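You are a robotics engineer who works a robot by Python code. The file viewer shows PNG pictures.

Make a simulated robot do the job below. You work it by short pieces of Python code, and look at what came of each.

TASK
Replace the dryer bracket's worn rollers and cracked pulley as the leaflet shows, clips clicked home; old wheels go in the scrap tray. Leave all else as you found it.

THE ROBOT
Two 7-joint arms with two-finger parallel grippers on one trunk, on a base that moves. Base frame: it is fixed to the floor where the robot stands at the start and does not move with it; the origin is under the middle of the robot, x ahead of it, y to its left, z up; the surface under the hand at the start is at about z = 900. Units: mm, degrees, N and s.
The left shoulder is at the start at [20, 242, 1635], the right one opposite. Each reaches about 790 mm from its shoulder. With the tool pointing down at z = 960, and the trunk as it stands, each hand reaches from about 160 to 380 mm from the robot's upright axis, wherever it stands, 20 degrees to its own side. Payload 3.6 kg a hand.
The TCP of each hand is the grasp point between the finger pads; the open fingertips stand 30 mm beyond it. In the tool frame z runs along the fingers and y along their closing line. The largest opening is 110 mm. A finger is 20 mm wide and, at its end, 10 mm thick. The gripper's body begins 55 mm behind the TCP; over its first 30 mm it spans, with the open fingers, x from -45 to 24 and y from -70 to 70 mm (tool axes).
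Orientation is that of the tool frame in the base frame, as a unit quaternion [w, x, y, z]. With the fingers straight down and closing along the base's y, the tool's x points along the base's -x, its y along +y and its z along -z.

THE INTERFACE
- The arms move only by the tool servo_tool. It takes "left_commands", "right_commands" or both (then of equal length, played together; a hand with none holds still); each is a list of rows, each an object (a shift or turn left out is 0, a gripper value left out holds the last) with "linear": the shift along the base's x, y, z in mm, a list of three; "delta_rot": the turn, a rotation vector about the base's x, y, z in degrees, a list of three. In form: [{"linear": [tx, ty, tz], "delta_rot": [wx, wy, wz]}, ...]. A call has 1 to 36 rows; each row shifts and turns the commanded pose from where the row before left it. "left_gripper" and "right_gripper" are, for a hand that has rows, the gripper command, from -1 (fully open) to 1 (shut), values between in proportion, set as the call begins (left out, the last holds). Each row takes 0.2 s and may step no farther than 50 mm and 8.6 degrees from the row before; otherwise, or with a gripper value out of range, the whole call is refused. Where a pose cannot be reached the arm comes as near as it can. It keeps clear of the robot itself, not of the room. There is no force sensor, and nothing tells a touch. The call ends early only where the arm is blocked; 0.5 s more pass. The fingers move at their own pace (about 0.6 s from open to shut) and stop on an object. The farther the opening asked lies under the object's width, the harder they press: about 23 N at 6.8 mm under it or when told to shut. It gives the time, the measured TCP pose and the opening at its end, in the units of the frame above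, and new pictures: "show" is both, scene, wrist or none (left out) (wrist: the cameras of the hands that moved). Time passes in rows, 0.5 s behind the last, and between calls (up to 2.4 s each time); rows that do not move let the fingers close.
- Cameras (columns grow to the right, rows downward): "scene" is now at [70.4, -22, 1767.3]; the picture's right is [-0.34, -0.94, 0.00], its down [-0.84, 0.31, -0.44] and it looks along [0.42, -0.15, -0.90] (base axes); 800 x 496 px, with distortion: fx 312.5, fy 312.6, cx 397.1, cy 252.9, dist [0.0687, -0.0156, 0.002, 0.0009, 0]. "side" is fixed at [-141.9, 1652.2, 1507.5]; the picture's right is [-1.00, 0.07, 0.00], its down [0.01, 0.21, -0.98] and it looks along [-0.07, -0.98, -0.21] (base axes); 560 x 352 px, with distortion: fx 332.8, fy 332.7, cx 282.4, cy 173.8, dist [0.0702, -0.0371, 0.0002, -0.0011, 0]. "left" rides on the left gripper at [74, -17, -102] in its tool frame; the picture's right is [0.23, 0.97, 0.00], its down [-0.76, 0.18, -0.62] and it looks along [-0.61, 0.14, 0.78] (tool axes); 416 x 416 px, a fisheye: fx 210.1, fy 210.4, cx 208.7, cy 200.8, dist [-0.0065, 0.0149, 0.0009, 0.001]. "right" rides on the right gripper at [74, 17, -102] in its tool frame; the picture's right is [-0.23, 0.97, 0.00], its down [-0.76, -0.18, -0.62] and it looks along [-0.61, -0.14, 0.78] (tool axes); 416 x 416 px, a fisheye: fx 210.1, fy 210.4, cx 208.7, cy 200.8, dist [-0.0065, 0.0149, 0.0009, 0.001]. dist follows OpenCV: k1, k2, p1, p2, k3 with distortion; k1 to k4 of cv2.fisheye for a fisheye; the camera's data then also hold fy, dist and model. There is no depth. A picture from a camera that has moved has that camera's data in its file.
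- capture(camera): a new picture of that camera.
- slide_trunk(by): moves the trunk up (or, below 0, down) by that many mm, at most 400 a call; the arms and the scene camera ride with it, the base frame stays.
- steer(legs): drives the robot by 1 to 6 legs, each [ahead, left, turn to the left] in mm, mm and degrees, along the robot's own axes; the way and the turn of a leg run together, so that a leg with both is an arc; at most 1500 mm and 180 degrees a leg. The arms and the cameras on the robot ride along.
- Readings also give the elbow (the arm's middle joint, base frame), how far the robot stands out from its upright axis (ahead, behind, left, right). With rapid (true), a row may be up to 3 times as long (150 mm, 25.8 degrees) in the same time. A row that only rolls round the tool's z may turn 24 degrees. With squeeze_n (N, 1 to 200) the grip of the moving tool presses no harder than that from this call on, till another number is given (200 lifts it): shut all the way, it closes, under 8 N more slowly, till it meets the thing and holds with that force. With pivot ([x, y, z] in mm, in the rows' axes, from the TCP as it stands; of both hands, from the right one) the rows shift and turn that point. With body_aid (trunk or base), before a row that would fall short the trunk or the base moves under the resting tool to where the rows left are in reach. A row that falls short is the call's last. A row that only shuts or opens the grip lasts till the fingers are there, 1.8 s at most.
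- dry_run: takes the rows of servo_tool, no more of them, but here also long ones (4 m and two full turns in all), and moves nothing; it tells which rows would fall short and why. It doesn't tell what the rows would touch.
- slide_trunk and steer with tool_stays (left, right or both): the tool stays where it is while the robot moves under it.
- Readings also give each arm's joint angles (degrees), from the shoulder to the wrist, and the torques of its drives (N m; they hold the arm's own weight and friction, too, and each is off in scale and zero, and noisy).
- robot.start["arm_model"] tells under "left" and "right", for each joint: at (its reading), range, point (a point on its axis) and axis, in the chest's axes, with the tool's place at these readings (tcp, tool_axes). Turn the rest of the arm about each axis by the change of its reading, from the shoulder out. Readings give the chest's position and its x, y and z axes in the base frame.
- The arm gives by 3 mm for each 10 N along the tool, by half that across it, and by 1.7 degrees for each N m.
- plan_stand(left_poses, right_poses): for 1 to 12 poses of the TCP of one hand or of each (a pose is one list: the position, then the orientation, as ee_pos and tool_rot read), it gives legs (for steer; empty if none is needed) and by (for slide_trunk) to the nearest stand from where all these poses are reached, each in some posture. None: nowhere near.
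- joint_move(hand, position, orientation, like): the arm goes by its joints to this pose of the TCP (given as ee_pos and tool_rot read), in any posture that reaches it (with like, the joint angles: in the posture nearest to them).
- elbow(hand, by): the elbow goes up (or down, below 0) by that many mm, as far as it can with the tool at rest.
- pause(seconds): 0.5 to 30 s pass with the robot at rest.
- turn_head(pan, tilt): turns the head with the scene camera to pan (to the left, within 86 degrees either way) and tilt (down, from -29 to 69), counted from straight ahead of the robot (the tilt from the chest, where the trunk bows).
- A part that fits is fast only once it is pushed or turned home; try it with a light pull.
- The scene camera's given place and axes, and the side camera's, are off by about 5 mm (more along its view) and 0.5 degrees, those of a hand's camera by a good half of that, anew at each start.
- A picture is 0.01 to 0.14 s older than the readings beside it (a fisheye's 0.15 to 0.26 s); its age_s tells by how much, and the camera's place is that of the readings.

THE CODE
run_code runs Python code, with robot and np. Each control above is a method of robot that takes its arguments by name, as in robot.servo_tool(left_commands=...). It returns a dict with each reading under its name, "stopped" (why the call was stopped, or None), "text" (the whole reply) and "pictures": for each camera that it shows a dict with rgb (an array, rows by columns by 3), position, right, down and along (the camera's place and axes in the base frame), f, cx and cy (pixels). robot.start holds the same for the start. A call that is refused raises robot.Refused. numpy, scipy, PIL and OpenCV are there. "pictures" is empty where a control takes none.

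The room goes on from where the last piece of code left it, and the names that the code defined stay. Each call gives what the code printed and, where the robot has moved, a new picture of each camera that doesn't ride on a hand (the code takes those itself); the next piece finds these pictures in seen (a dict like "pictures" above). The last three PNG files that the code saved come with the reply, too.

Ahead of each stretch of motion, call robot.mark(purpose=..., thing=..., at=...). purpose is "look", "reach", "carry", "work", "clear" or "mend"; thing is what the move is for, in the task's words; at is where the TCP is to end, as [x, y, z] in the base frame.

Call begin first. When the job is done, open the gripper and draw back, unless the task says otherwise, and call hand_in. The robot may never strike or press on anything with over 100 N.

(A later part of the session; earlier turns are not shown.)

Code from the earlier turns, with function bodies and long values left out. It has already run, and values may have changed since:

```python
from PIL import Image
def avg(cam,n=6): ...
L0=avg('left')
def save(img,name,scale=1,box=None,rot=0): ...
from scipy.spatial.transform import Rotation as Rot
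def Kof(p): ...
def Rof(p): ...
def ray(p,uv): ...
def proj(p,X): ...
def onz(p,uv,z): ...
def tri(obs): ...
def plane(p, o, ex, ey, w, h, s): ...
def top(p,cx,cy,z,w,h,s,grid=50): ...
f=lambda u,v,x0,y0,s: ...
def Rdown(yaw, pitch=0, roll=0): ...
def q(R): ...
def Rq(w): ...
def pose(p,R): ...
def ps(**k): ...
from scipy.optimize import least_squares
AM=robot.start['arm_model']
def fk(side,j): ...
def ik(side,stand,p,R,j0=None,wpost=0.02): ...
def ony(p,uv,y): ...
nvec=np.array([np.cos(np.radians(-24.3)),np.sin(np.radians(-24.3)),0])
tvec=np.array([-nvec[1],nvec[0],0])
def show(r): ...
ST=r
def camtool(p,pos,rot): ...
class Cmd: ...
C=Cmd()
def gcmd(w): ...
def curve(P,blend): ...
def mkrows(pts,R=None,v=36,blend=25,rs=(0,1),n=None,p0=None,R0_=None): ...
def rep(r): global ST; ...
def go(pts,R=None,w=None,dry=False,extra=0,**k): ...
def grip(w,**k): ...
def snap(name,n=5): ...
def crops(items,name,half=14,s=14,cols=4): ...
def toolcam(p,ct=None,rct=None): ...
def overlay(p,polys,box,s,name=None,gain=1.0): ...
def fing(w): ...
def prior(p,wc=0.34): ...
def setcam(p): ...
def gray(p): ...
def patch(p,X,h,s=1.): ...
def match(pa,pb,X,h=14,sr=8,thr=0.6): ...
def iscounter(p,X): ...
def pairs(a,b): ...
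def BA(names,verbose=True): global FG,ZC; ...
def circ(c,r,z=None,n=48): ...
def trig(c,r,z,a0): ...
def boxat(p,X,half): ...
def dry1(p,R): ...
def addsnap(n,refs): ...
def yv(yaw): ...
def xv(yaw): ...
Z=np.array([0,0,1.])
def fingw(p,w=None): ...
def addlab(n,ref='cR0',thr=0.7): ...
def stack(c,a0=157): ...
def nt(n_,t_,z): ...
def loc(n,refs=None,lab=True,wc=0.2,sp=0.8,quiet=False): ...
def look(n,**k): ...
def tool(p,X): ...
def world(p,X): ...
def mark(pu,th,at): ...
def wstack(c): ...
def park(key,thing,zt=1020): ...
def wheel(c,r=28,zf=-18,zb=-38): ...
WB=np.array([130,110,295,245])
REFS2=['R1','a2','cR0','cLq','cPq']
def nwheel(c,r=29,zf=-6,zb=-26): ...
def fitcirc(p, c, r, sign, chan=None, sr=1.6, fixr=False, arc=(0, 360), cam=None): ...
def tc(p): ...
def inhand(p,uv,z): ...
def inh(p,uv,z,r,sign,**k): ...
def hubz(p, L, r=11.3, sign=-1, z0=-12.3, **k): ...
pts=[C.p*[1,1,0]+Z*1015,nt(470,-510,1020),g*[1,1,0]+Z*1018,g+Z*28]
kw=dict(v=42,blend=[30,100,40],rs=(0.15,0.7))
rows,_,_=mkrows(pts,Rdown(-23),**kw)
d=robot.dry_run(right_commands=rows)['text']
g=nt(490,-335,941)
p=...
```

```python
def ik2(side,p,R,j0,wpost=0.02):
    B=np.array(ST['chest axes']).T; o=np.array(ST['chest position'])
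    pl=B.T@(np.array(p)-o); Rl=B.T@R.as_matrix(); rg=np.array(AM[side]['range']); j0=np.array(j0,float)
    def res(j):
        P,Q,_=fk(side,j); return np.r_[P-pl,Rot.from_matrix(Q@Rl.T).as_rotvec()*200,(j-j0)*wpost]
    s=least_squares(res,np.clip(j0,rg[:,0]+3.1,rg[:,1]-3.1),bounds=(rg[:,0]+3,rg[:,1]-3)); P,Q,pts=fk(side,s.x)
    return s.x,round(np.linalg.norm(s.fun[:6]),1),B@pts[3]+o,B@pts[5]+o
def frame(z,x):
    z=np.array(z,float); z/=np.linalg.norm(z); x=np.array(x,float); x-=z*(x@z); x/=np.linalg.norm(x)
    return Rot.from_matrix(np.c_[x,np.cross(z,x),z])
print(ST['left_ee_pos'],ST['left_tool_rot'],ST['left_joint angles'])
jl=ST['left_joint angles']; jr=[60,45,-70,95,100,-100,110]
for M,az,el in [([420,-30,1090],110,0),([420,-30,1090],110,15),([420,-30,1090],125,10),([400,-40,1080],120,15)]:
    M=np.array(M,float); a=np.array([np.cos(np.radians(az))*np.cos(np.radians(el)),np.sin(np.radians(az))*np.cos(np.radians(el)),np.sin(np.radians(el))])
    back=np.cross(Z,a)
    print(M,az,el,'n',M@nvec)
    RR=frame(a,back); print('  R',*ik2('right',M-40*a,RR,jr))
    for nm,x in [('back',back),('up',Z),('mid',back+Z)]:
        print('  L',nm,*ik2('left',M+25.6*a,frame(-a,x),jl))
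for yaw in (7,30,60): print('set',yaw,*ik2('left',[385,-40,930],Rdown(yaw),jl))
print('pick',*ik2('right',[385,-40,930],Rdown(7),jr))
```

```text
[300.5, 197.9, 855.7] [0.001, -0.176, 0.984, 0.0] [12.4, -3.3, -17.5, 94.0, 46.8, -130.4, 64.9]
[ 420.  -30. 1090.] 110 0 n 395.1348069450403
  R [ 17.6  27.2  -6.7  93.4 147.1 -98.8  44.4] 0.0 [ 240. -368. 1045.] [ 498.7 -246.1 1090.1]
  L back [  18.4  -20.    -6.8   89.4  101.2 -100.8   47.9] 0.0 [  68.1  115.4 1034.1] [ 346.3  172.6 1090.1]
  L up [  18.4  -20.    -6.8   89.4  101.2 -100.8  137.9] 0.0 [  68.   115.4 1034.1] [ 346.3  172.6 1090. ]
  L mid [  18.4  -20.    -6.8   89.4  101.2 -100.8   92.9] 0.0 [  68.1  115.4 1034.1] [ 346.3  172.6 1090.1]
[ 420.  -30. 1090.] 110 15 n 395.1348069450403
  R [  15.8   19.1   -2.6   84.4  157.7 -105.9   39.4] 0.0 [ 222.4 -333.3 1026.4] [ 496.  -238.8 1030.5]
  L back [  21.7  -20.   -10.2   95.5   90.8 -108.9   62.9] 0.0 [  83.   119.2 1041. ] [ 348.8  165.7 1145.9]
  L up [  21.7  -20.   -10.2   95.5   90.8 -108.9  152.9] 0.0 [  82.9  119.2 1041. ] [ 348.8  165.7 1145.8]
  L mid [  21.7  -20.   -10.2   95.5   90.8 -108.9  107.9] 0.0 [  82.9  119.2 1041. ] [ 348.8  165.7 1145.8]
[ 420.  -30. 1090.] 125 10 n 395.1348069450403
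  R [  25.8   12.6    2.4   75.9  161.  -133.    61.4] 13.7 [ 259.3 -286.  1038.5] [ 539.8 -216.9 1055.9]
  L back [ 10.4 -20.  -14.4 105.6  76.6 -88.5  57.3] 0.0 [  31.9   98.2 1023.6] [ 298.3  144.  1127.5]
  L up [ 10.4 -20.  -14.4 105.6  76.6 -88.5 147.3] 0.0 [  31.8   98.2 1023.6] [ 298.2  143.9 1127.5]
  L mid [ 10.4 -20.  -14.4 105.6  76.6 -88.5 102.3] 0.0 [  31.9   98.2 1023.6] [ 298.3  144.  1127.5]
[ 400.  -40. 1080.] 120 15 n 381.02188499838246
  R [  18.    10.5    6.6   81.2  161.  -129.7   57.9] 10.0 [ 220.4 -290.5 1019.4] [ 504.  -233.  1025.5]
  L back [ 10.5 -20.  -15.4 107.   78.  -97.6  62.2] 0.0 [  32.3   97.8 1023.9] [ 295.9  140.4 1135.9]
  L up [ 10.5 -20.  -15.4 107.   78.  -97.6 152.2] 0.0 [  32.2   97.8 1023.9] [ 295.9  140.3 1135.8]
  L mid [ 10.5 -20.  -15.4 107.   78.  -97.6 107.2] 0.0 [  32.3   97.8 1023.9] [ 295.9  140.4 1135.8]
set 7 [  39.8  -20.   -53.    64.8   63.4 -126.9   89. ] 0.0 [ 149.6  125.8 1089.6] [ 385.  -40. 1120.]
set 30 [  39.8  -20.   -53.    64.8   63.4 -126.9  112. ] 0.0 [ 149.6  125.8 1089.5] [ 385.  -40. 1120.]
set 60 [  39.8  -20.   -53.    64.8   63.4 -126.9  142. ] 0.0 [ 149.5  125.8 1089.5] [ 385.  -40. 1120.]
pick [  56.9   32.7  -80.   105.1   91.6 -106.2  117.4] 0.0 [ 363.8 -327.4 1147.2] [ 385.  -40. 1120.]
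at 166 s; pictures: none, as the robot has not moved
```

```python
CL=Cmd(); CL.p=np.array([300.5,198.1,855.6]); CL.R=Rq(ST['left_tool_rot'])
M=np.array([448,10,1100.]); az=100; a_=np.array([np.cos(np.radians(az)),np.sin(np.radians(az)),0]); back=np.cross(Z,a_)
RR=frame(a_,back); RL=frame(-a_,Z+0.27*back)
pR=M-40.1*a_; pL=M+(25.5+45)*a_
print('R',*ik2('right',pR,RR,jr)); print('L',*ik2('left',pL,RL,[30,20,-50,90,100,-90,120]))
N=26
rowsR,eR,_=mkrows([np.array([400,-380,1060.]),np.array([450,-170,1100.]),pR],RR,n=N,blend=[70,70],rs=(0.15,0.95))
rowsL,eL,_=mkrows([np.array([298,160,1010.]),np.array([335,125,1090.]),pL],RL,n=N,blend=[50,50],rs=(0.05,0.85),p0=CL.p,R0_=CL.R)
print(robot.dry_run(right_commands=rowsR,left_commands=rowsL)['text'])
# clearance of the left hand from the counter along the way
p_=CL.p.copy(); R_=CL.R; box=np.array([[x,y,z] for x,z in[(-10,30),(10,30),(-45,-55),(24,-55),(95,-80),(95,-125),(-50,-190),(50,-190)] for y in(-70,70)],float); box[8:12,1]*=.55
for r_ in rowsL:
    p_=p_+r_['linear']; R_=Rot.from_rotvec(np.radians(r_['delta_rot']))*R_; W=p_+R_.apply(box)
    print(np.round(np.min(np.maximum(312-W@nvec,W[:,2]-975))),end=' ')
```

```text
R [ 18.   22.4  -6.5  96.7 132.9 -85.1  43.8] 0.0 [ 236.2 -344.1 1035.5] [ 487.9 -216.6 1100.1]
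L [ 39.3   7.1 -28.3  71.6 136.  -90.8 113.1] 0.0 [ 114.8  276.6 1071.6] [ 402.8  266.6 1100. ]
every row is in reach
38.0 38.0 37.0 36.0 35.0 33.0 33.0 32.0 39.0 39.0 34.0 38.0 56.0 73.0 89.0 103.0 100.0 83.0 82.0 82.0 66.0 61.0 62.0 63.0 63.0 63.0
at 166 s; pictures: scene, side
```

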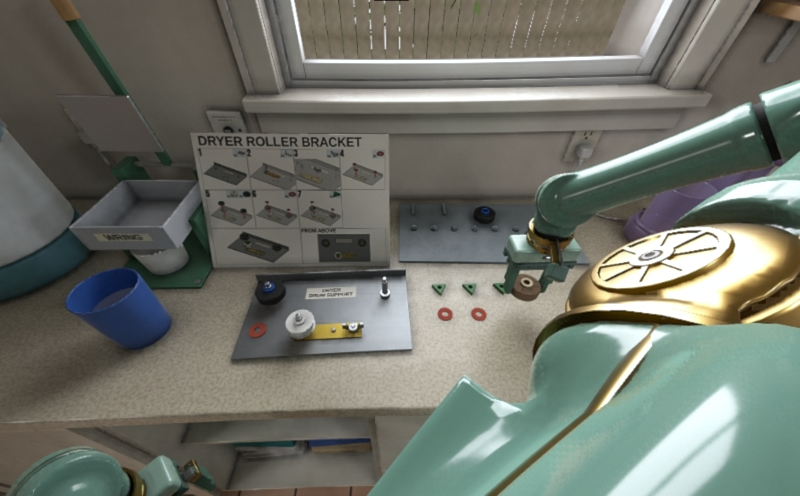

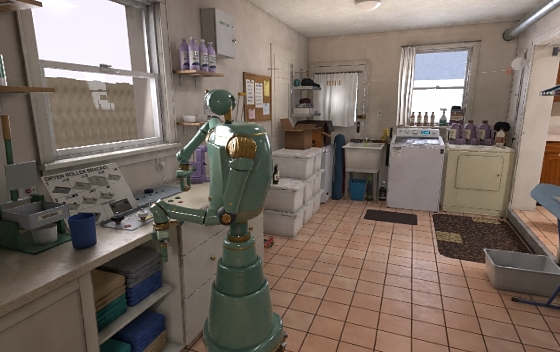

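```python
def repL(r):
    e=np.degrees((Rq(r['left_tool_rot'])*CL.R.inv()).as_rotvec())
    print('  L pos',r['left_ee_pos'],'cmd',CL.p,'roterr',e,'w',r['left_gripper_width'],'j',r['left_joint angles'],'elb',r['left_elbow'])
mark('mend','lower washer under the worn right roller',M)
z0=[{'linear':[0,0,0]}]
r=robot.servo_tool(right_commands=rowsR+z0,left_commands=rowsL+z0,left_gripper=gcmd(46))
C.p,C.R,CL.p,CL.R=eR,RR,eL,RL; rep(r); repL(r)
def snapL(name):
    p=avg('left',5); p['tcp']=np.array(ST['left_ee_pos']); p['rot']=Rq(ST['left_tool_rot']); p['cmd']=CL.p.copy(); p['cmdR']=CL.R; p['w']=ST['left_gripper_width']; p['st']=ST; SL[name]=p; return p
SL={}
p=snapL('h0'); save(p['rgb'],'l.png',3); pr=look('h0',refs=[],lab=False); save(pr['rgb'],'r.png',2)
```

```text
t 172.6 stop None pos [454.7, -30.3, 1100.7] cmd [ 455.   -29.5 1100. ] roterr [ 0.2 -0.1 -0.2] w 57.0 chest [-1.2, -51.2, 1310.6]
   j [28.9, 45.9, -37.6, 96.9, 155.3, -57.1, 16.6] elb [287.8, -426.1, 1112.8] tq [12.39, 5.58, 5.8, 5.29, 0.75, 0.35, -0.04]
  L pos [435.4, 80.7, 1098.4] cmd [ 435.8   79.4 1100. ] roterr [ 0.   0.2 -0.1] w 46.6 j [37.0, 2.1, -20.3, 71.3, 131.2, -98.1, 117.6] elb [117.1, 250.7, 1064.6]
   snap h0 cam in tool [  74.7   16.2 -102.8] tcp by cam [ 454.2  -29.9 1100.6]
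   loc h0 T [ 454.93  -32.48 1098.71] -cmd [-0.03 -2.99 -1.29] rot [ 0.04 -0.04 -0.3 ] n 40 0 rms 0.29
at 173 s; pictures: scene, side, l.png, r.png
```

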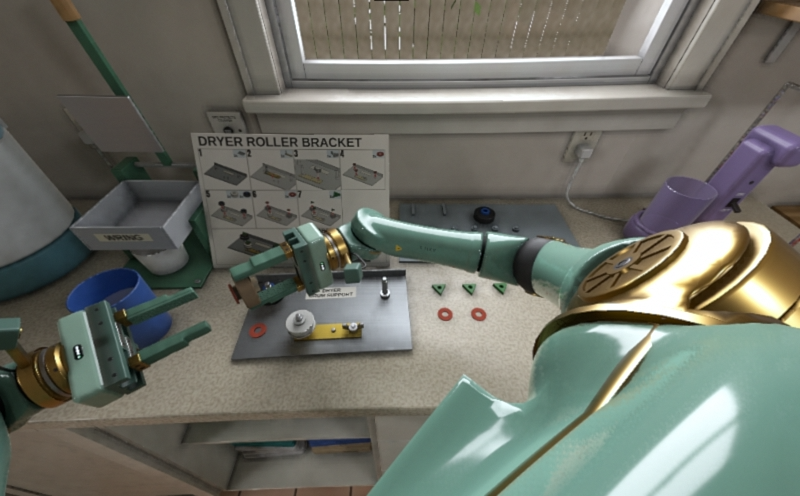

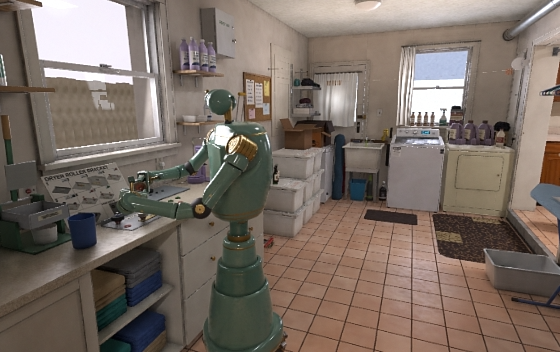

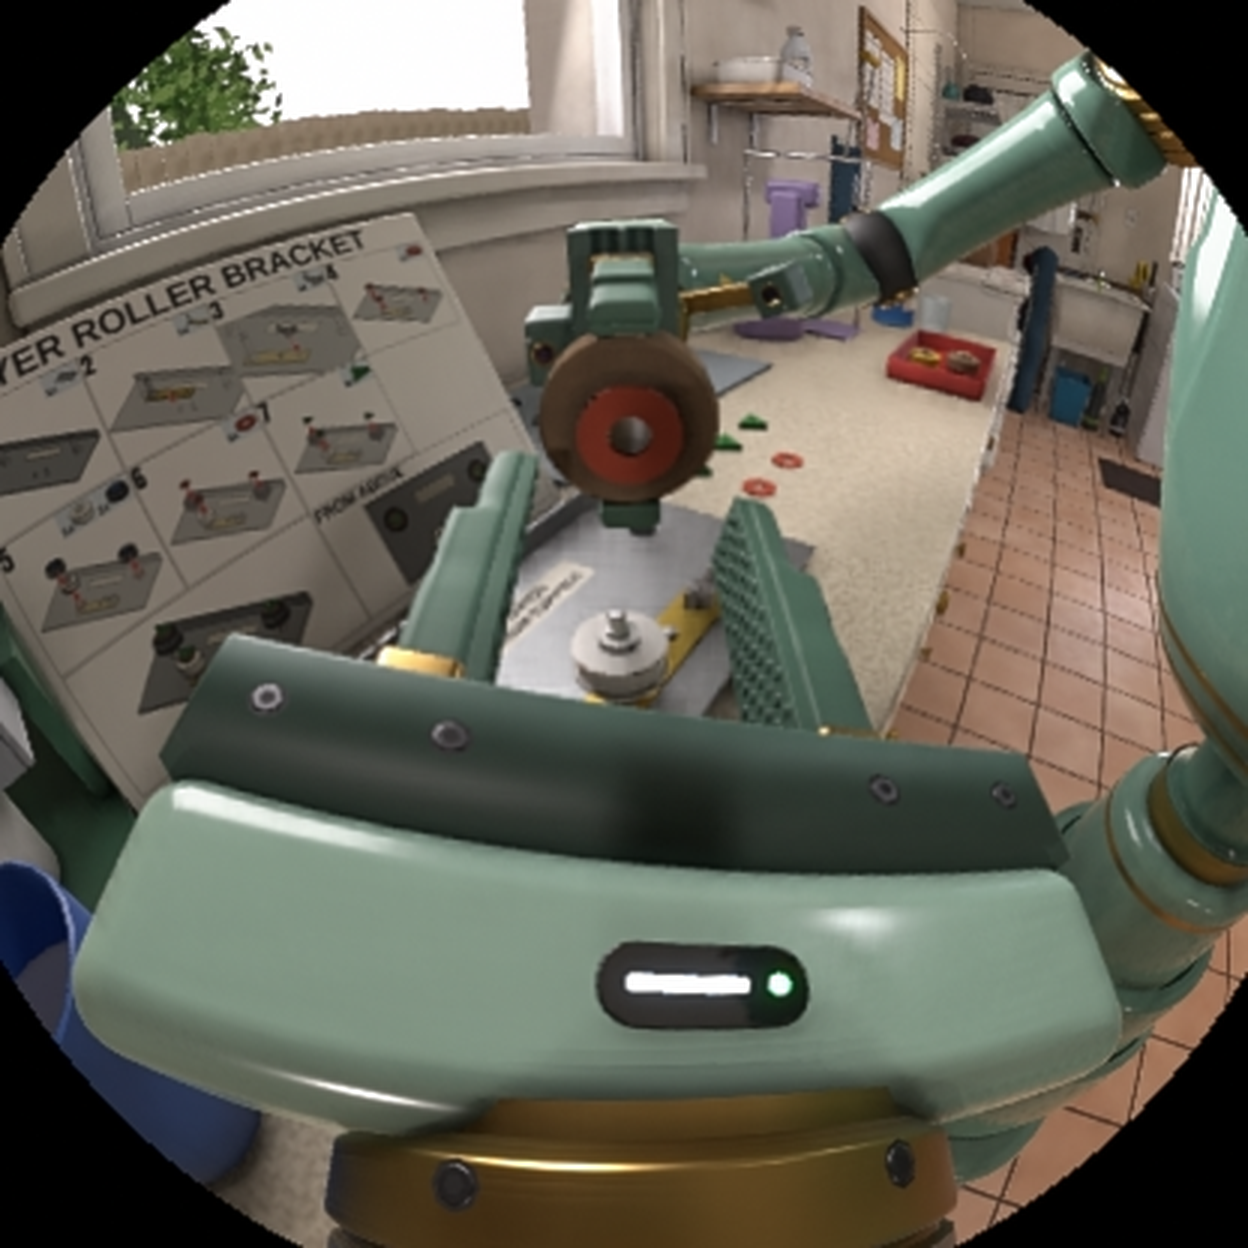

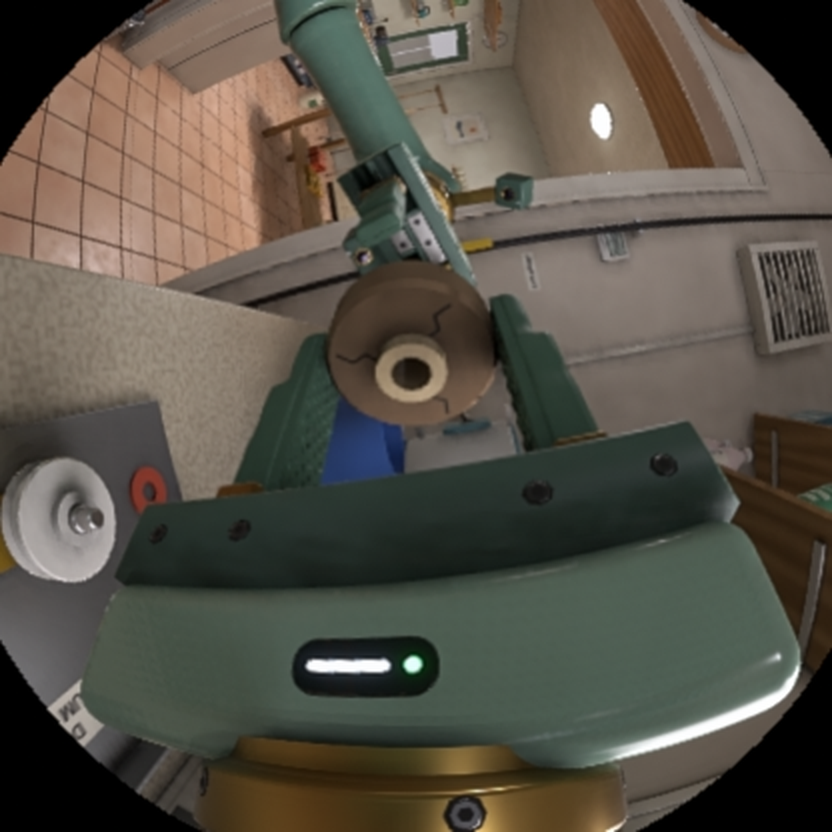

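```python
p=SL['h0']
cs=[camtool(L0,robot.start['left_ee_pos'],robot.start['left_tool_rot']),camtool(p,p['tcp'],ST['left_tool_rot'])]
CTL=np.mean([c[0] for c in cs],0); RCL=Rot.from_matrix([c[1] for c in cs]).mean().as_matrix(); print(cs[0][0],cs[1][0])
t=[overlay(toolcam(L0,CTL,RCL),fing(110.),(100,130,160,190),12,gain=1.3),overlay(toolcam(L0,CTL,RCL),fing(110.),(255,160,315,220),12,gain=1.3),overlay(toolcam(p,CTL,RCL),fing(46.4),(140,135,200,195),12,gain=1.2),overlay(toolcam(p,CTL,RCL),fing(46.4),(220,150,280,210),12,gain=1.2)]
Image.fromarray(np.vstack([np.hstack(t[:2]),np.hstack(t[2:])])).save('c.png')
cam=toolcam(p,CTL,RCL)
for z in (68,70.5,73):
    print(fitcirc(p,onz(cam,[(209.5,144.5)],z)[0],15.9,-1,chan=(1,-1,0),cam=cam),fitcirc(p,onz(cam,[(209.5,144.5)],z)[0],6.4,1,chan=(1,-1,0),cam=cam))
```

```text
[  76.6  -16.7 -101.9] [ 73.3 -16.9 -99.4]
(array([ 4.2,  0.3, 68. ]), np.float64(15.4794170941924), np.float64(0.1036187296566062)) (array([ 4.2,  0.3, 68. ]), np.float64(6.0863354232305635), np.float64(0.04620609516980409))
(array([ 3.2,  0.5, 70.5]), np.float64(15.709645504862591), np.float64(0.10526873884030047)) (array([ 3.1,  0.6, 70.5]), np.float64(6.176848552522228), np.float64(0.045389243142559044))
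(array([ 2.2,  0.8, 73. ]), np.float64(15.939966490746281), np.float64(0.10661796468908988)) (array([ 2.1,  0.8, 73. ]), np.float64(6.2672692956402924), np.float64(0.04497389398129967))
at 173 s; pictures: c.png
```

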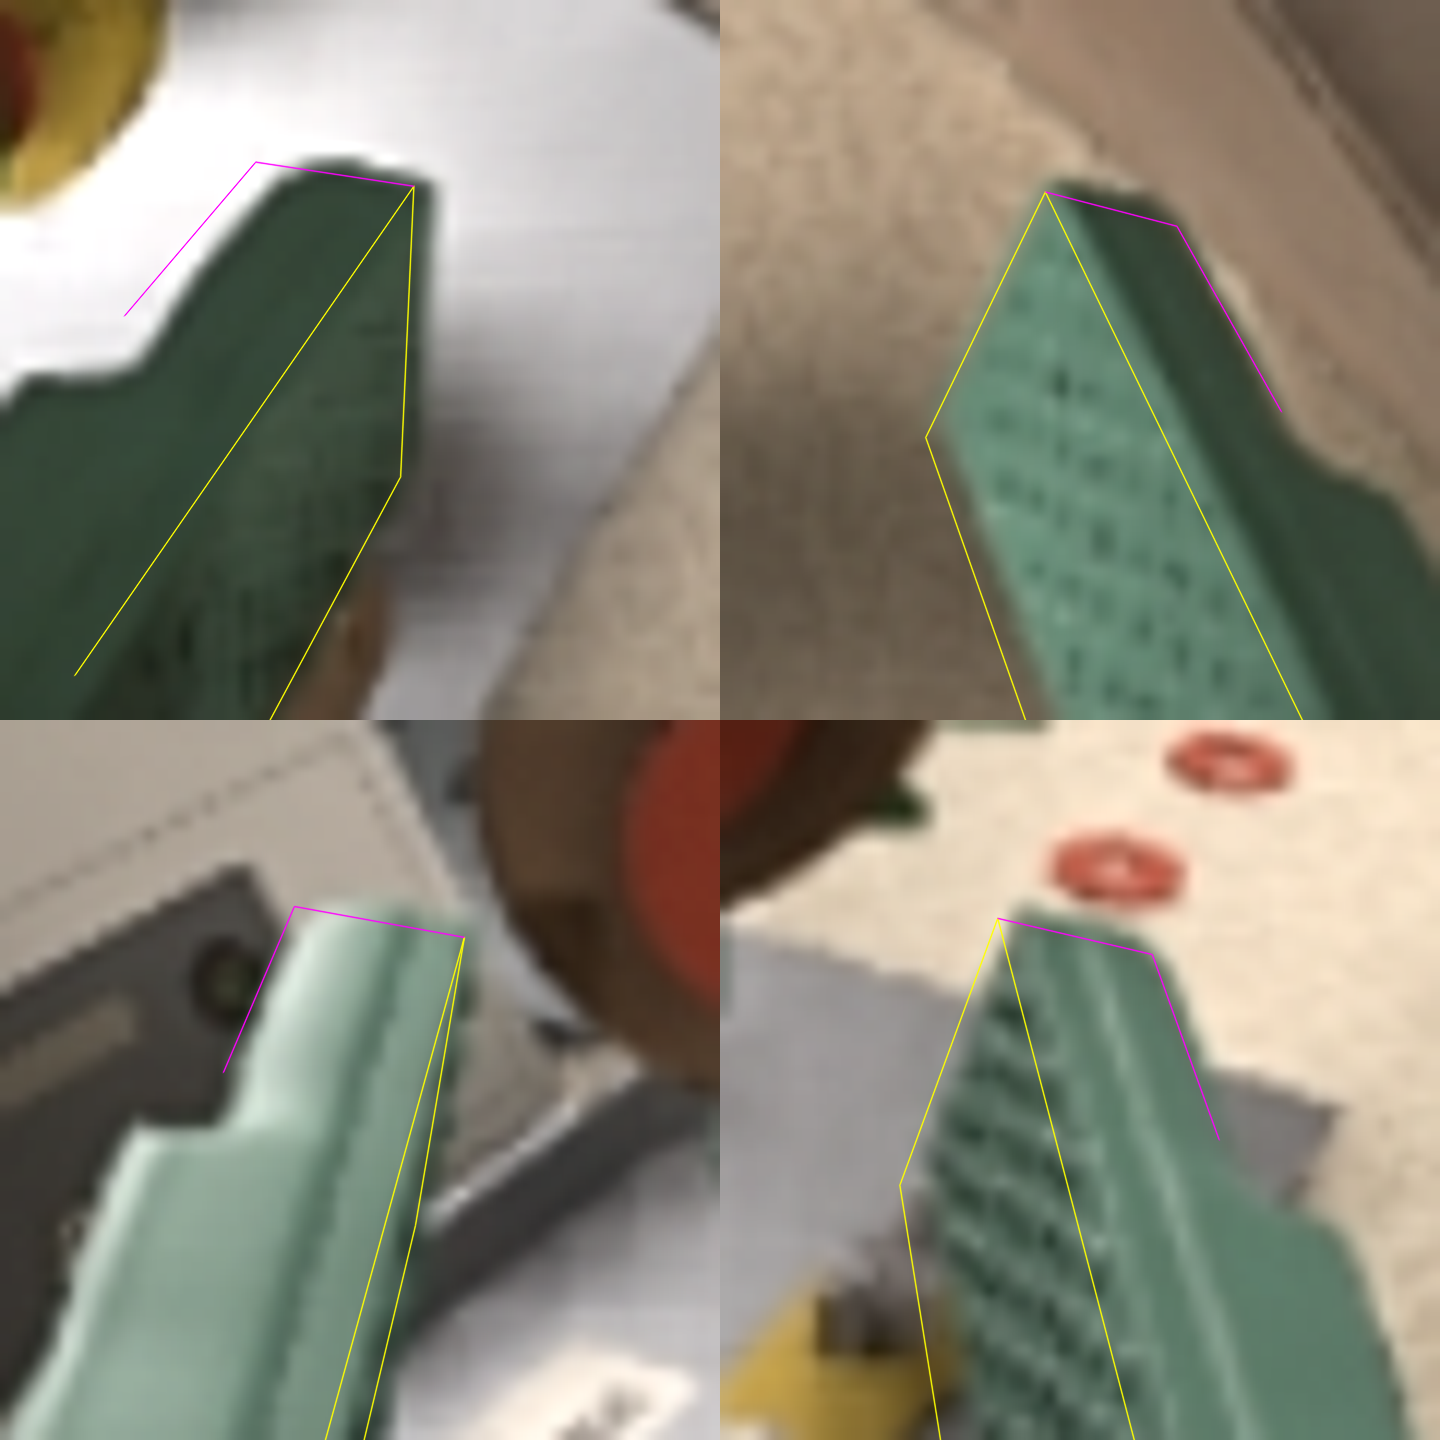

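```python
CTL=CTL+np.array([-0.4,-1.1,0])
def goL(pts,R=None,w=None,extra=0,dry=False,**k):
    rows,pe,Re=mkrows(pts,R,p0=CL.p,R0_=CL.R,**k); rows+=[{'linear':[0,0,0]}]*extra
    if dry: print(len(rows),robot.dry_run(left_commands=rows)['text']); return
    g={} if w is None else {'left_gripper':gcmd(w)}
    r=robot.servo_tool(left_commands=rows,**g); CL.p=pe; CL.R=Re; rep(r); repL(r); return r
tg_=CL.p+CL.R.apply([1.5,-0.5,45.5])
goL([tg_],dry=True,v=12)
goL([tg_],v=12,extra=1)
p=snapL('h1'); cam=toolcam(p,CTL,RCL)
for z in (24,26,28): print(fitcirc(p,np.array([0,0,z]),15.9,-1,chan=(1,-1,0),cam=cam,sr=3))
print('TCP gap',(np.array(ST['left_ee_pos'])-ST['right_ee_pos'])@a_)
overlay(cam,fing(ST['left_gripper_width'])+[(circ([0,0,26],16),(255,255,255))],np.array([145,120,275,230]),8,'c.png',gain=1.2);
S5=avg('scene',4); save(S5['rgb'],'s.png',10,(190,255,290,335))
```

```text
5 every row is in reach
t 174.0 stop None pos [454.6, -30.4, 1100.6] cmd [ 455.   -29.5 1100. ] roterr [ 0.1 -0.1 -0.2] w 57.0 chest [-1.1, -50.1, 1310.5]
   j [28.9, 46.0, -37.6, 97.0, 155.3, -57.0, 16.6] elb [287.8, -426.1, 1112.8] tq [12.82, 5.74, 5.85, 4.88, 0.81, 0.23, 0.02]
  L pos [445.0, 34.5, 1101.5] cmd [ 443.7   34.6 1101.6] roterr [ 0.   0.1 -0.1] w 46.6 j [36.6, -3.3, -21.1, 71.1, 124.8, -94.6, 116.9] elb [123.3, 223.8, 1063.2]
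(array([ 2.7,  1.5, 24. ]), np.float64(15.485120772991936), np.float64(0.16180577968759507))
(array([ 1.5,  1.8, 26. ]), np.float64(15.733937588210377), np.float64(0.16484092309895476))
(array([ 0.4,  2.1, 28. ]), np.float64(15.982359088612146), np.float64(0.16695482228086347))
TCP gap 65.58104567609485
at 174 s; pictures: scene, side, c.png, s.png
```

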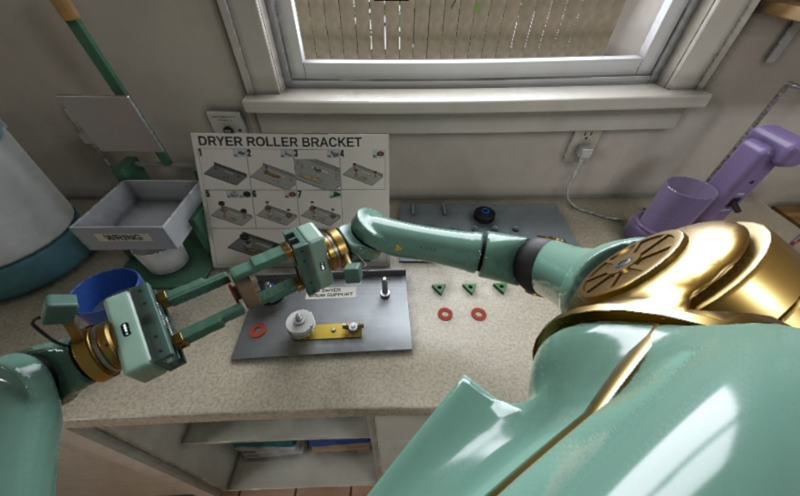

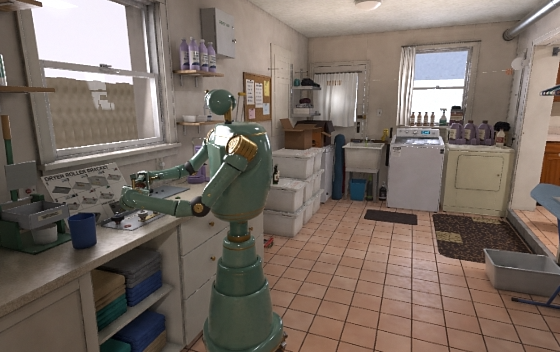

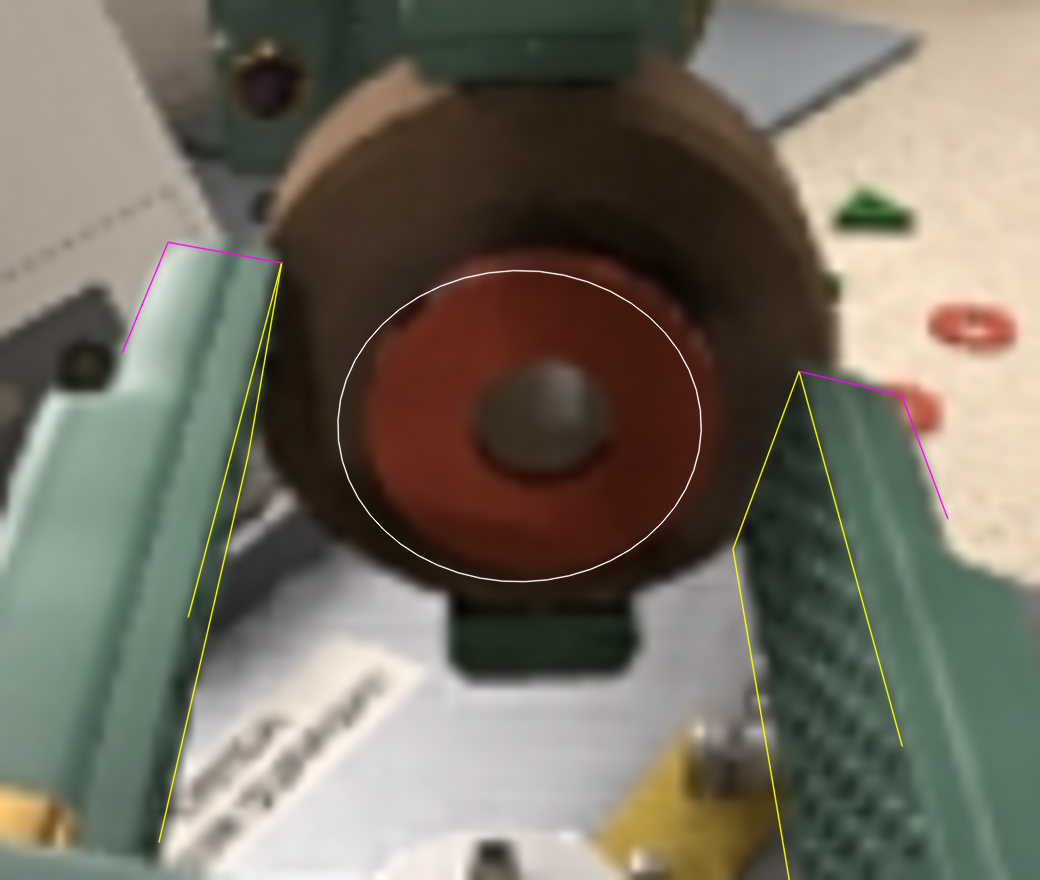

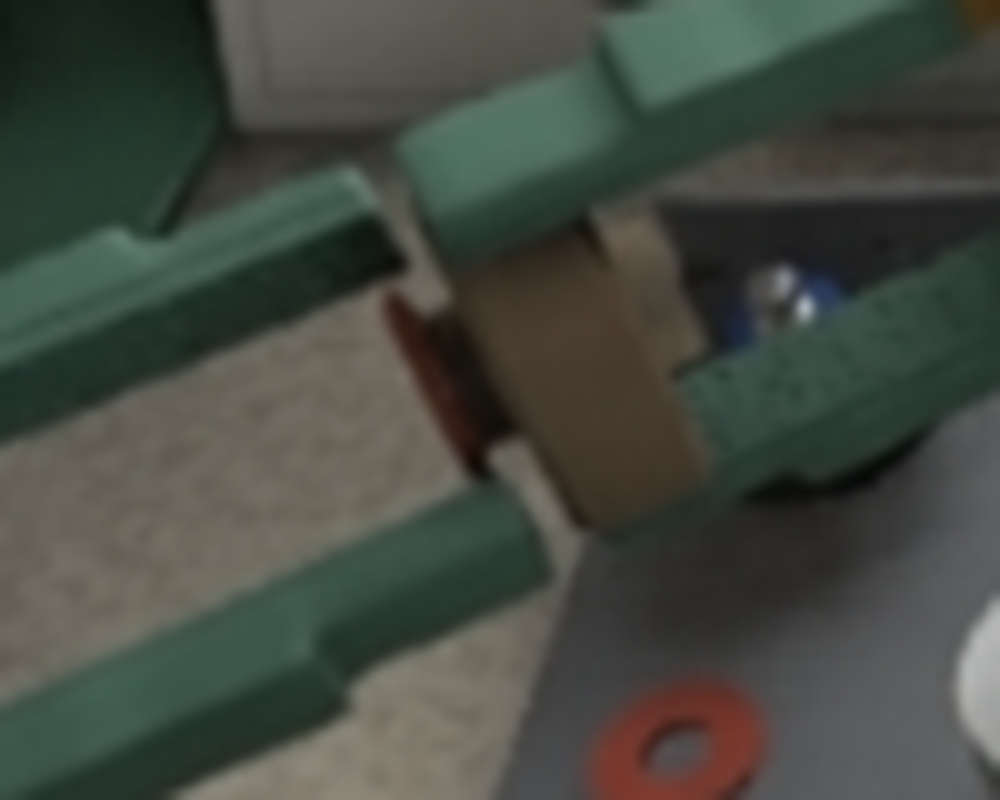

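```python
goL([CL.p+CL.R.apply([0.8,1.6,0.5])],n=1,w=0,extra=3)
p=snapL('h2'); cam=toolcam(p,CTL,RCL); t1=overlay(cam,[(circ([0,0,26],16),(255,255,255))],np.array([145,120,275,230]),5,gain=1.2)
print(fitcirc(p,np.array([0,0,26]),15.9,-1,chan=(1,-1,0),cam=cam,sr=3))
if 29<ST['left_gripper_width']<33:
    goL([CL.p-CL.R.apply([0,0,14])],n=6,extra=1)
    p=snapL('h3'); cam=toolcam(p,CTL,RCL); t2=overlay(cam,[(circ([0,0,26],16),(255,255,255))],np.array([145,120,275,230]),5,gain=1.2)
    print(fitcirc(p,np.array([0,0,26]),15.9,-1,chan=(1,-1,0),cam=cam,sr=3))
    Image.fromarray(np.hstack([t1,t2])).save('c.png')
S5=avg('scene',4); save(S5['rgb'],'s.png',10,(190,255,290,335))
```

```text
t 175.6 stop None pos [454.6, -30.8, 1100.7] cmd [ 455.   -29.5 1100. ] roterr [ 0.2 -0.1 -0.2] w 57.0 chest [-1.1, -50.1, 1310.5]
   j [28.9, 46.0, -37.6, 97.0, 155.4, -57.1, 16.6] elb [287.8, -426.1, 1112.8] tq [12.97, 5.17, 5.65, 4.8, 0.7, 0.27, 0.01]
  L pos [441.4, 33.5, 1101.6] cmd [ 442.1   33.8 1101.9] roterr [-0.   0.3 -0.1] w 30.2 j [36.2, -3.1, -21.3, 72.0, 124.7, -94.4, 117.4] elb [122.0, 221.4, 1061.1]
(array([ 1. , -0.3, 26. ]), np.float64(16.036963125639744), np.float64(0.3618867575851921))
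t 177.1 stop None pos [454.6, -30.4, 1100.6] cmd [ 455.   -29.5 1100. ] roterr [ 0.2 -0.1 -0.2] w 57.0 chest [-1.1, -50.1, 1310.5]
   j [28.9, 46.0, -37.6, 97.0, 155.3, -57.0, 16.6] elb [287.8, -426.1, 1112.8] tq [12.45, 6.19, 6.05, 4.86, 0.77, 0.26, 0.02]
  L pos [439.1, 47.5, 1101.2] cmd [ 439.7   47.6 1101.9] roterr [-0.   0.3 -0.1] w 30.2 j [36.4, -1.6, -21.0, 72.1, 126.5, -95.5, 117.6] elb [116.6, 230.4, 1062.6]
(array([ 1.4, -0.4, 26. ]), np.float64(15.930425018509428), np.float64(0.2552017186696619))
at 177 s; pictures: scene, side, c.png, s.png
```

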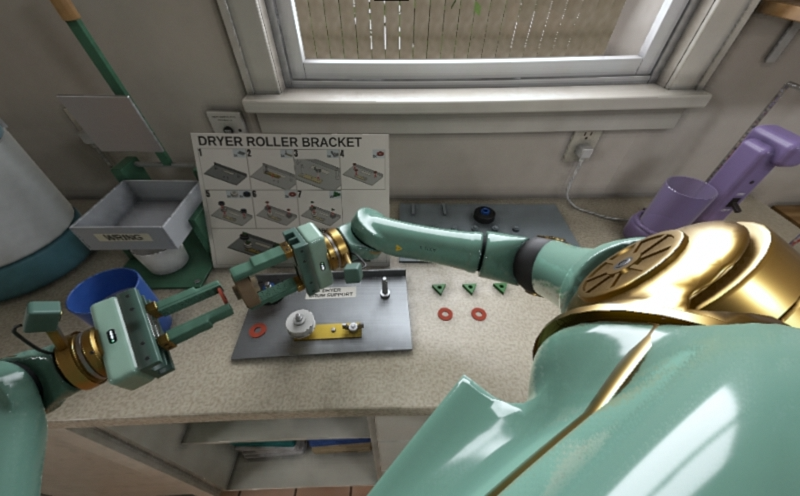

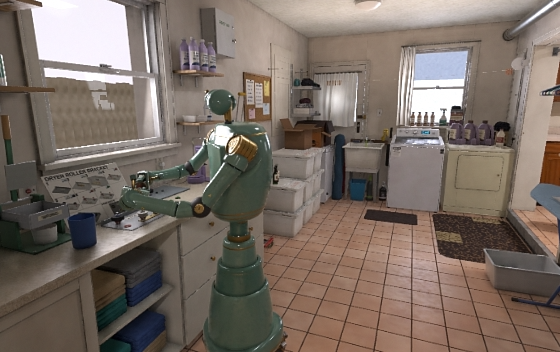

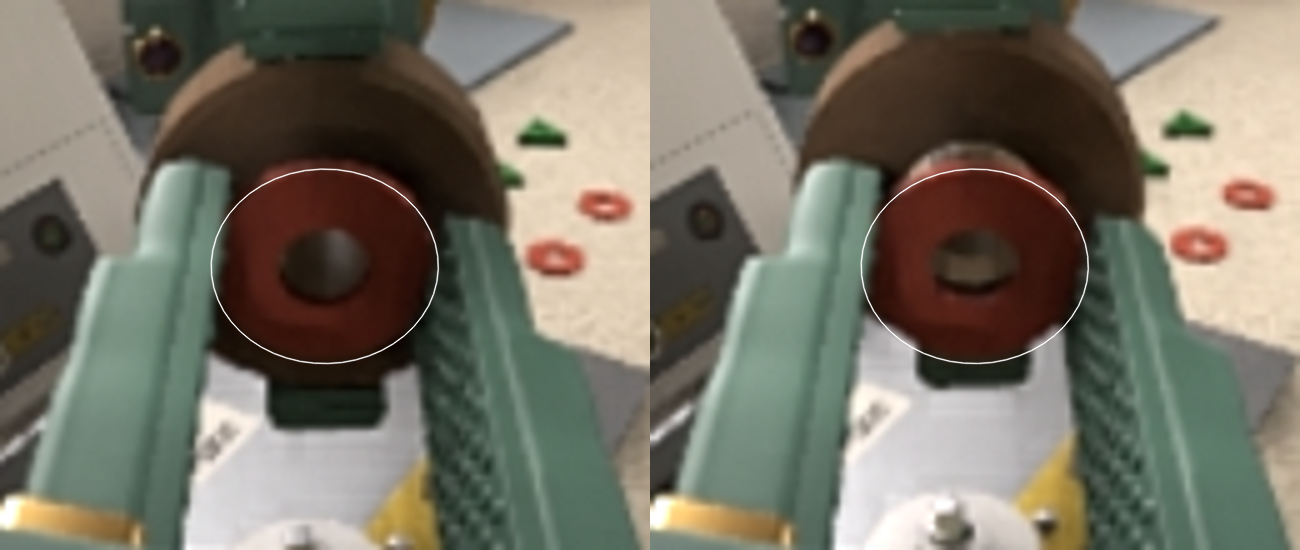

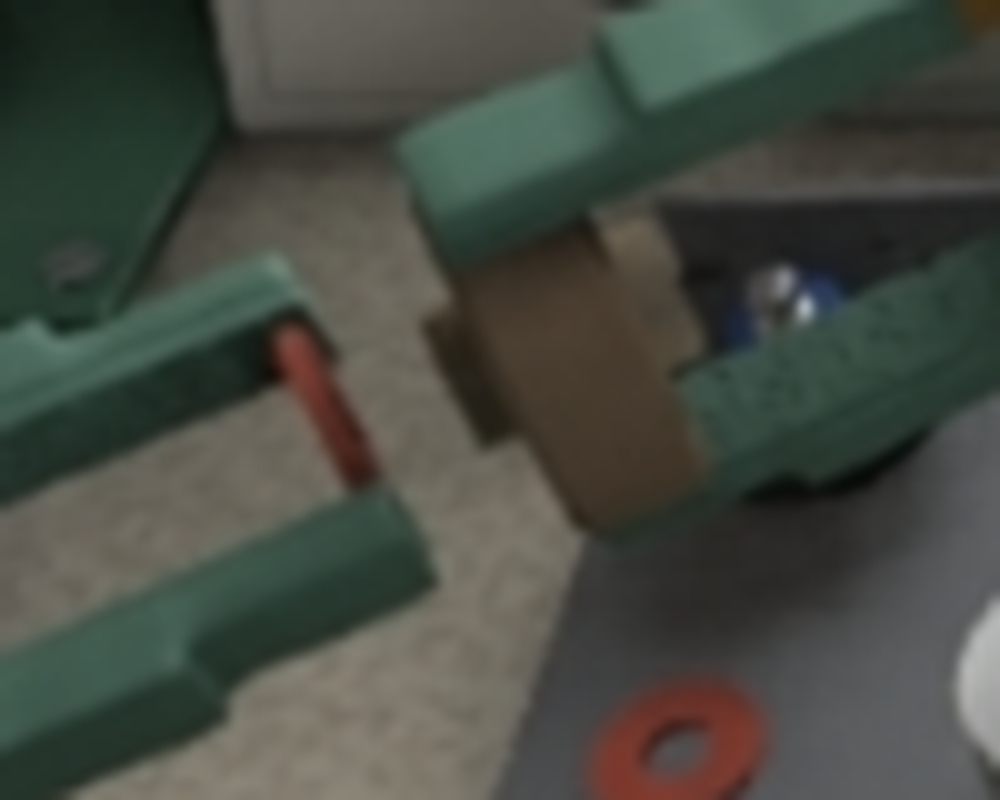

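```python
gT=nt(373,-646,941.0); gLw=np.array([392,-20,930.3]); RLw=Rdown(50)
N=26
rowsR,eR,_=mkrows([np.array([462,-150,1100.]),nt(510,-380,1050),gT*[1,1,0]+Z*1025,gT+Z*5],Rdown(-23),n=N,blend=[60,120,45],rs=(0.05,0.6))
rowsL,eL,_=mkrows([np.array([420,55,1075.]),gLw*[1,1,0]+Z*1010,gLw+Z*5],RLw,n=N,blend=[25,40],rs=(0.0,0.75),p0=CL.p,R0_=CL.R)
d=robot.dry_run(right_commands=rowsR,left_commands=rowsL)['text']; print(d)
print(max(np.linalg.norm(r['linear']) for r in rowsR),max(np.linalg.norm(r['delta_rot']) for r in rowsR),max(np.linalg.norm(r['delta_rot']) for r in rowsL))
if 'short' not in d:
    mark('carry','worn right roller to the scrap tray, its washer to the counter',gT)
    r=robot.servo_tool(right_commands=rowsR,left_commands=rowsL); C.p,C.R,CL.p,CL.R=eR,Rdown(-23),eL,RLw; rep(r); repL(r)
    dn=[{'linear':[0,0,-2.5]}]*2+z0
    r=robot.servo_tool(right_commands=dn,left_commands=dn); C.p=C.p-Z*5; CL.p=CL.p-Z*5; rep(r); repL(r)
    p=snapL('h4'); save(p['rgb'],'l.png',2.5); p=snap('tr5'); save(p['rgb'],'r.png',2)
```

```text
every row is in reach
43.947936481732384 8.271571210273919 6.099774901475557
t 182.8 stop None pos [72.9, -742.9, 946.7] cmd [  74.1 -742.3  946. ] roterr [0. 0. 0.] w 57.0 chest [-1.5, -50.5, 1310.6]
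   j [-35.3, 22.6, 97.9, 77.9, 82.9, -129.2, 0.1] elb [-15.5, -469.6, 1095.0] tq [-8.17, 10.83, 3.99, 5.4, -0.08, -0.01, -0.02]
  L pos [390.8, -22.1, 935.7] cmd [392.  -20.  935.3] roterr [0.1 0.2 0.1] w 30.2 j [53.9, -11.2, -72.0, 66.5, 83.0, -116.0, 137.7] elb [184.6, 183.9, 1125.1]
t 184.1 stop None pos [73.0, -741.6, 941.9] cmd [  74.1 -742.3  941. ] roterr [ 0.1 -0.   0. ] w 57.0 chest [-1.5, -50.5, 1310.6]
   j [-35.0, 22.5, 97.5, 77.3, 81.9, -128.1, -0.7] elb [-12.5, -467.1, 1093.9] tq [-8.16, 10.67, 4.03, 5.63, -0.07, -0.07, 0.04]
  L pos [390.8, -20.8, 931.0] cmd [392.  -20.  930.3] roterr [0.1 0.2 0.1] w 30.2 j [53.6, -11.2, -72.2, 65.8, 82.2, -115.0, 136.9] elb [185.9, 182.7, 1123.5]
   snap tr5 cam in tool [  73.7   15.2 -102.3] tcp by cam [  73.1 -742.9  940.9]
at 184 s; pictures: scene, side, l.png, r.png
```

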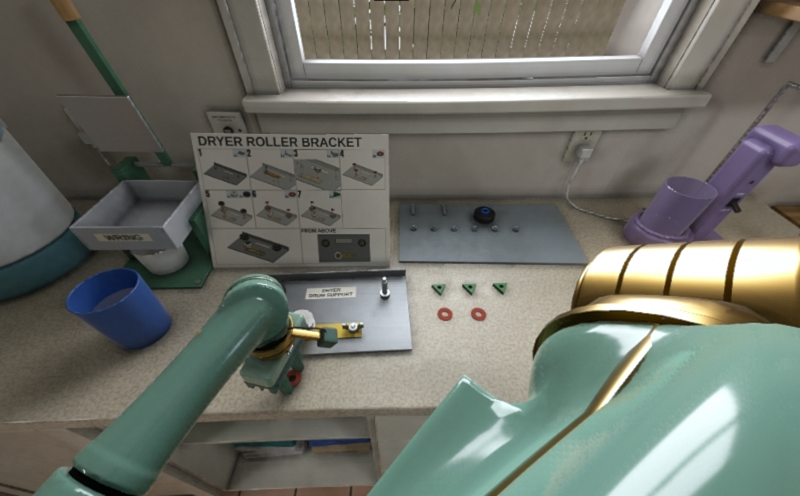

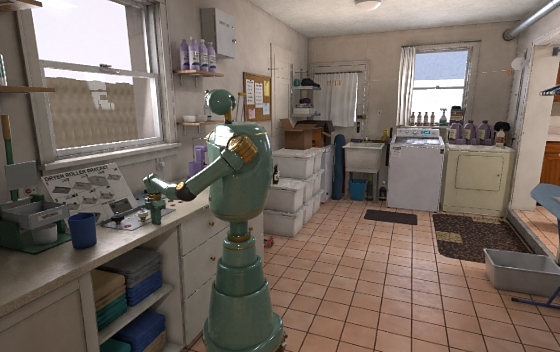

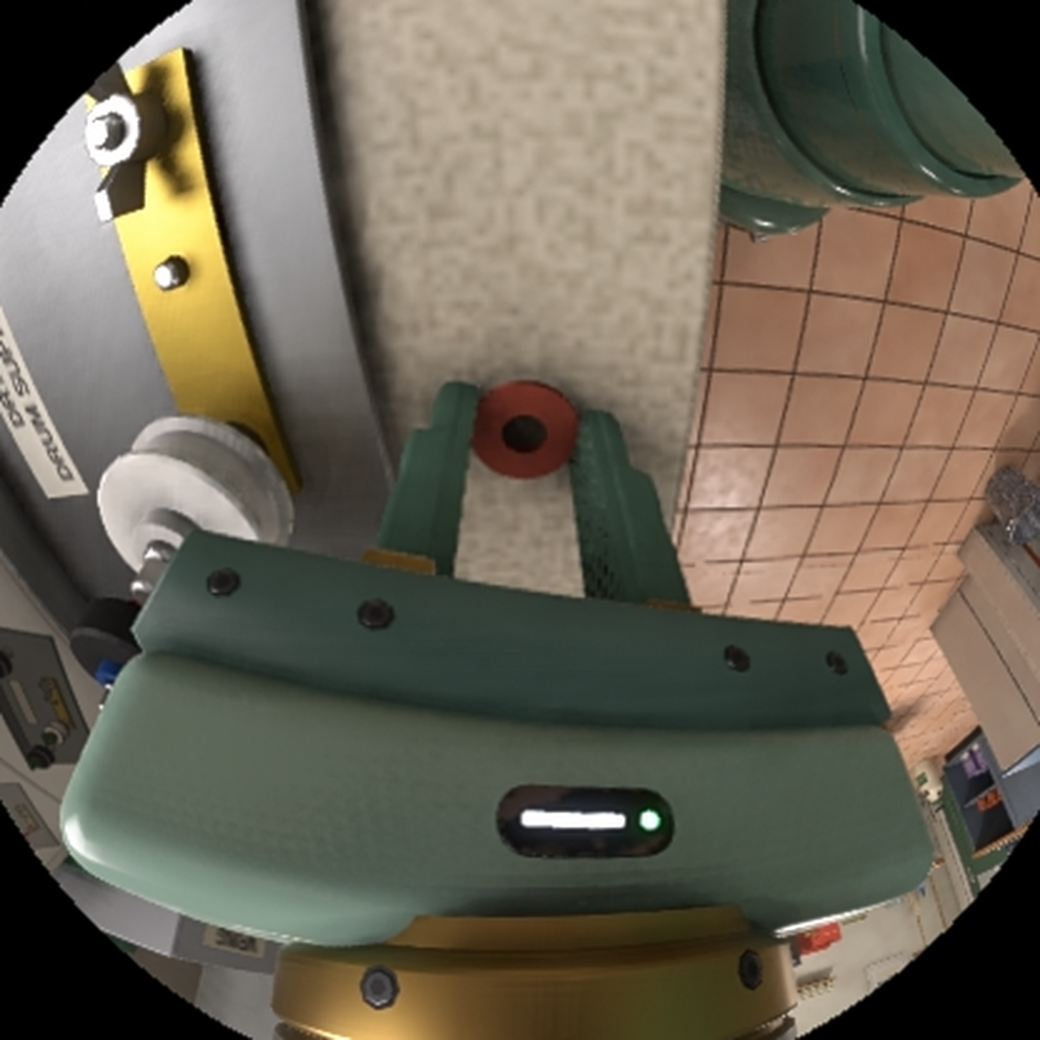

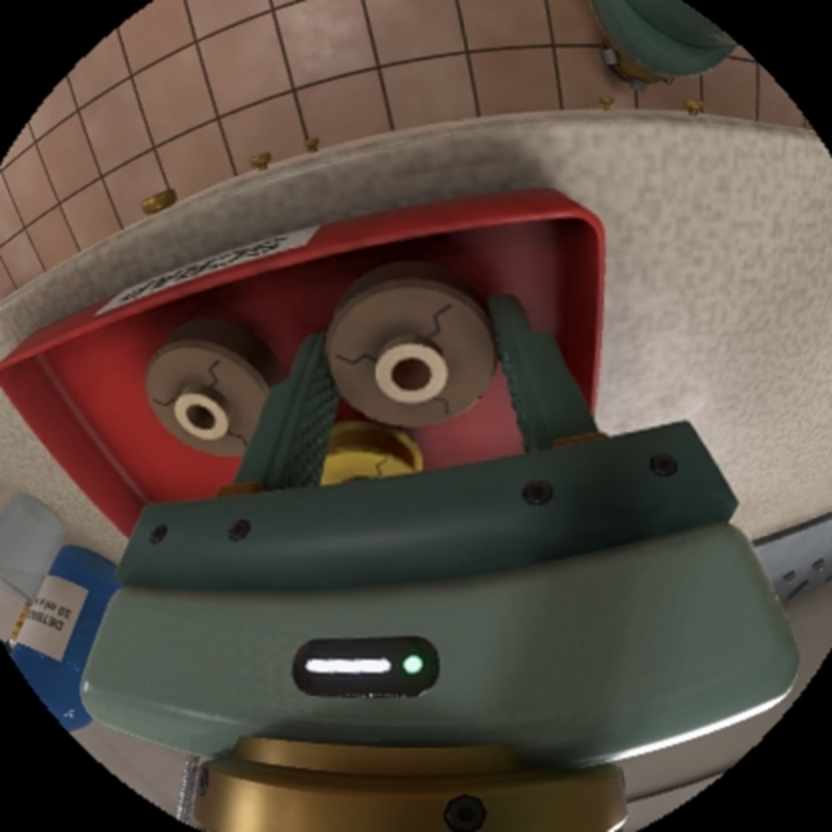

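```python
mark('clear','worn right roller and its washer',C.p+Z*60)
r=robot.servo_tool(right_commands=z0,left_commands=z0,right_gripper=gcmd(70),left_gripper=gcmd(46)); rep(r); repL(r)
p=snapL('h5'); cam=toolcam(p,CTL,RCL); c,rr,e=fitcirc(p,np.array([0,0,28.]),15.9,-1,chan=(1,-1,0),cam=cam,sr=4); print(c,rr,e)
Xw=CL.p+CL.R.apply(c*[1,1,0]); Xw[2]=930; print(Xw)
overlay(cam,[(circ(c,16),(255,255,255))],np.array([145,120,275,230]),5,'c.png',gain=1.2)
N=27
rowsR,eR,_=mkrows([C.p*[1,1,0]+Z*1018,nt(510,-400,1025),nt(480,-80,1025),Xw*[1,1,0]+Z*1020,Xw+Z*22],Rdown(7),n=N,blend=[45,120,80,35],rs=(0.15,0.85))
rowsL,eL,_=mkrows([CL.p*[1,1,0]+Z*995,np.array([300,215,995.])],Rdown(25),n=12,blend=[40],rs=(0.2,1),p0=CL.p,R0_=CL.R); rowsL+=z0*(N-12)
d=robot.dry_run(right_commands=rowsR,left_commands=rowsL)['text']; print(d,max(np.linalg.norm(r['linear']) for r in rowsR))
```

```text
t 185.1 stop None pos [72.6, -741.6, 941.9] cmd [  74.1 -742.3  941. ] roterr [ 0.1 -0.   0. ] w 70.1 chest [-1.5, -50.4, 1310.6]
   j [-35.0, 22.5, 97.6, 77.3, 81.9, -128.0, -0.8] elb [-12.5, -467.1, 1093.9] tq [-8.26, 10.92, 3.82, 5.47, -0.08, -0.03, 0.02]
  L pos [392.9, -20.0, 931.0] cmd [392.  -20.  930.3] roterr [0.1 0.2 0.1] w 46.3 j [53.6, -11.3, -72.1, 65.6, 82.2, -114.9, 136.7] elb [185.9, 182.7, 1123.5]
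[ 1.5 -0.2 28. ] 15.460788683968723 0.06454294120801629
[391.1 -21.3 930. ]
every row is in reach 44.40130523952105
at 185 s; pictures: scene, side, c.png
```

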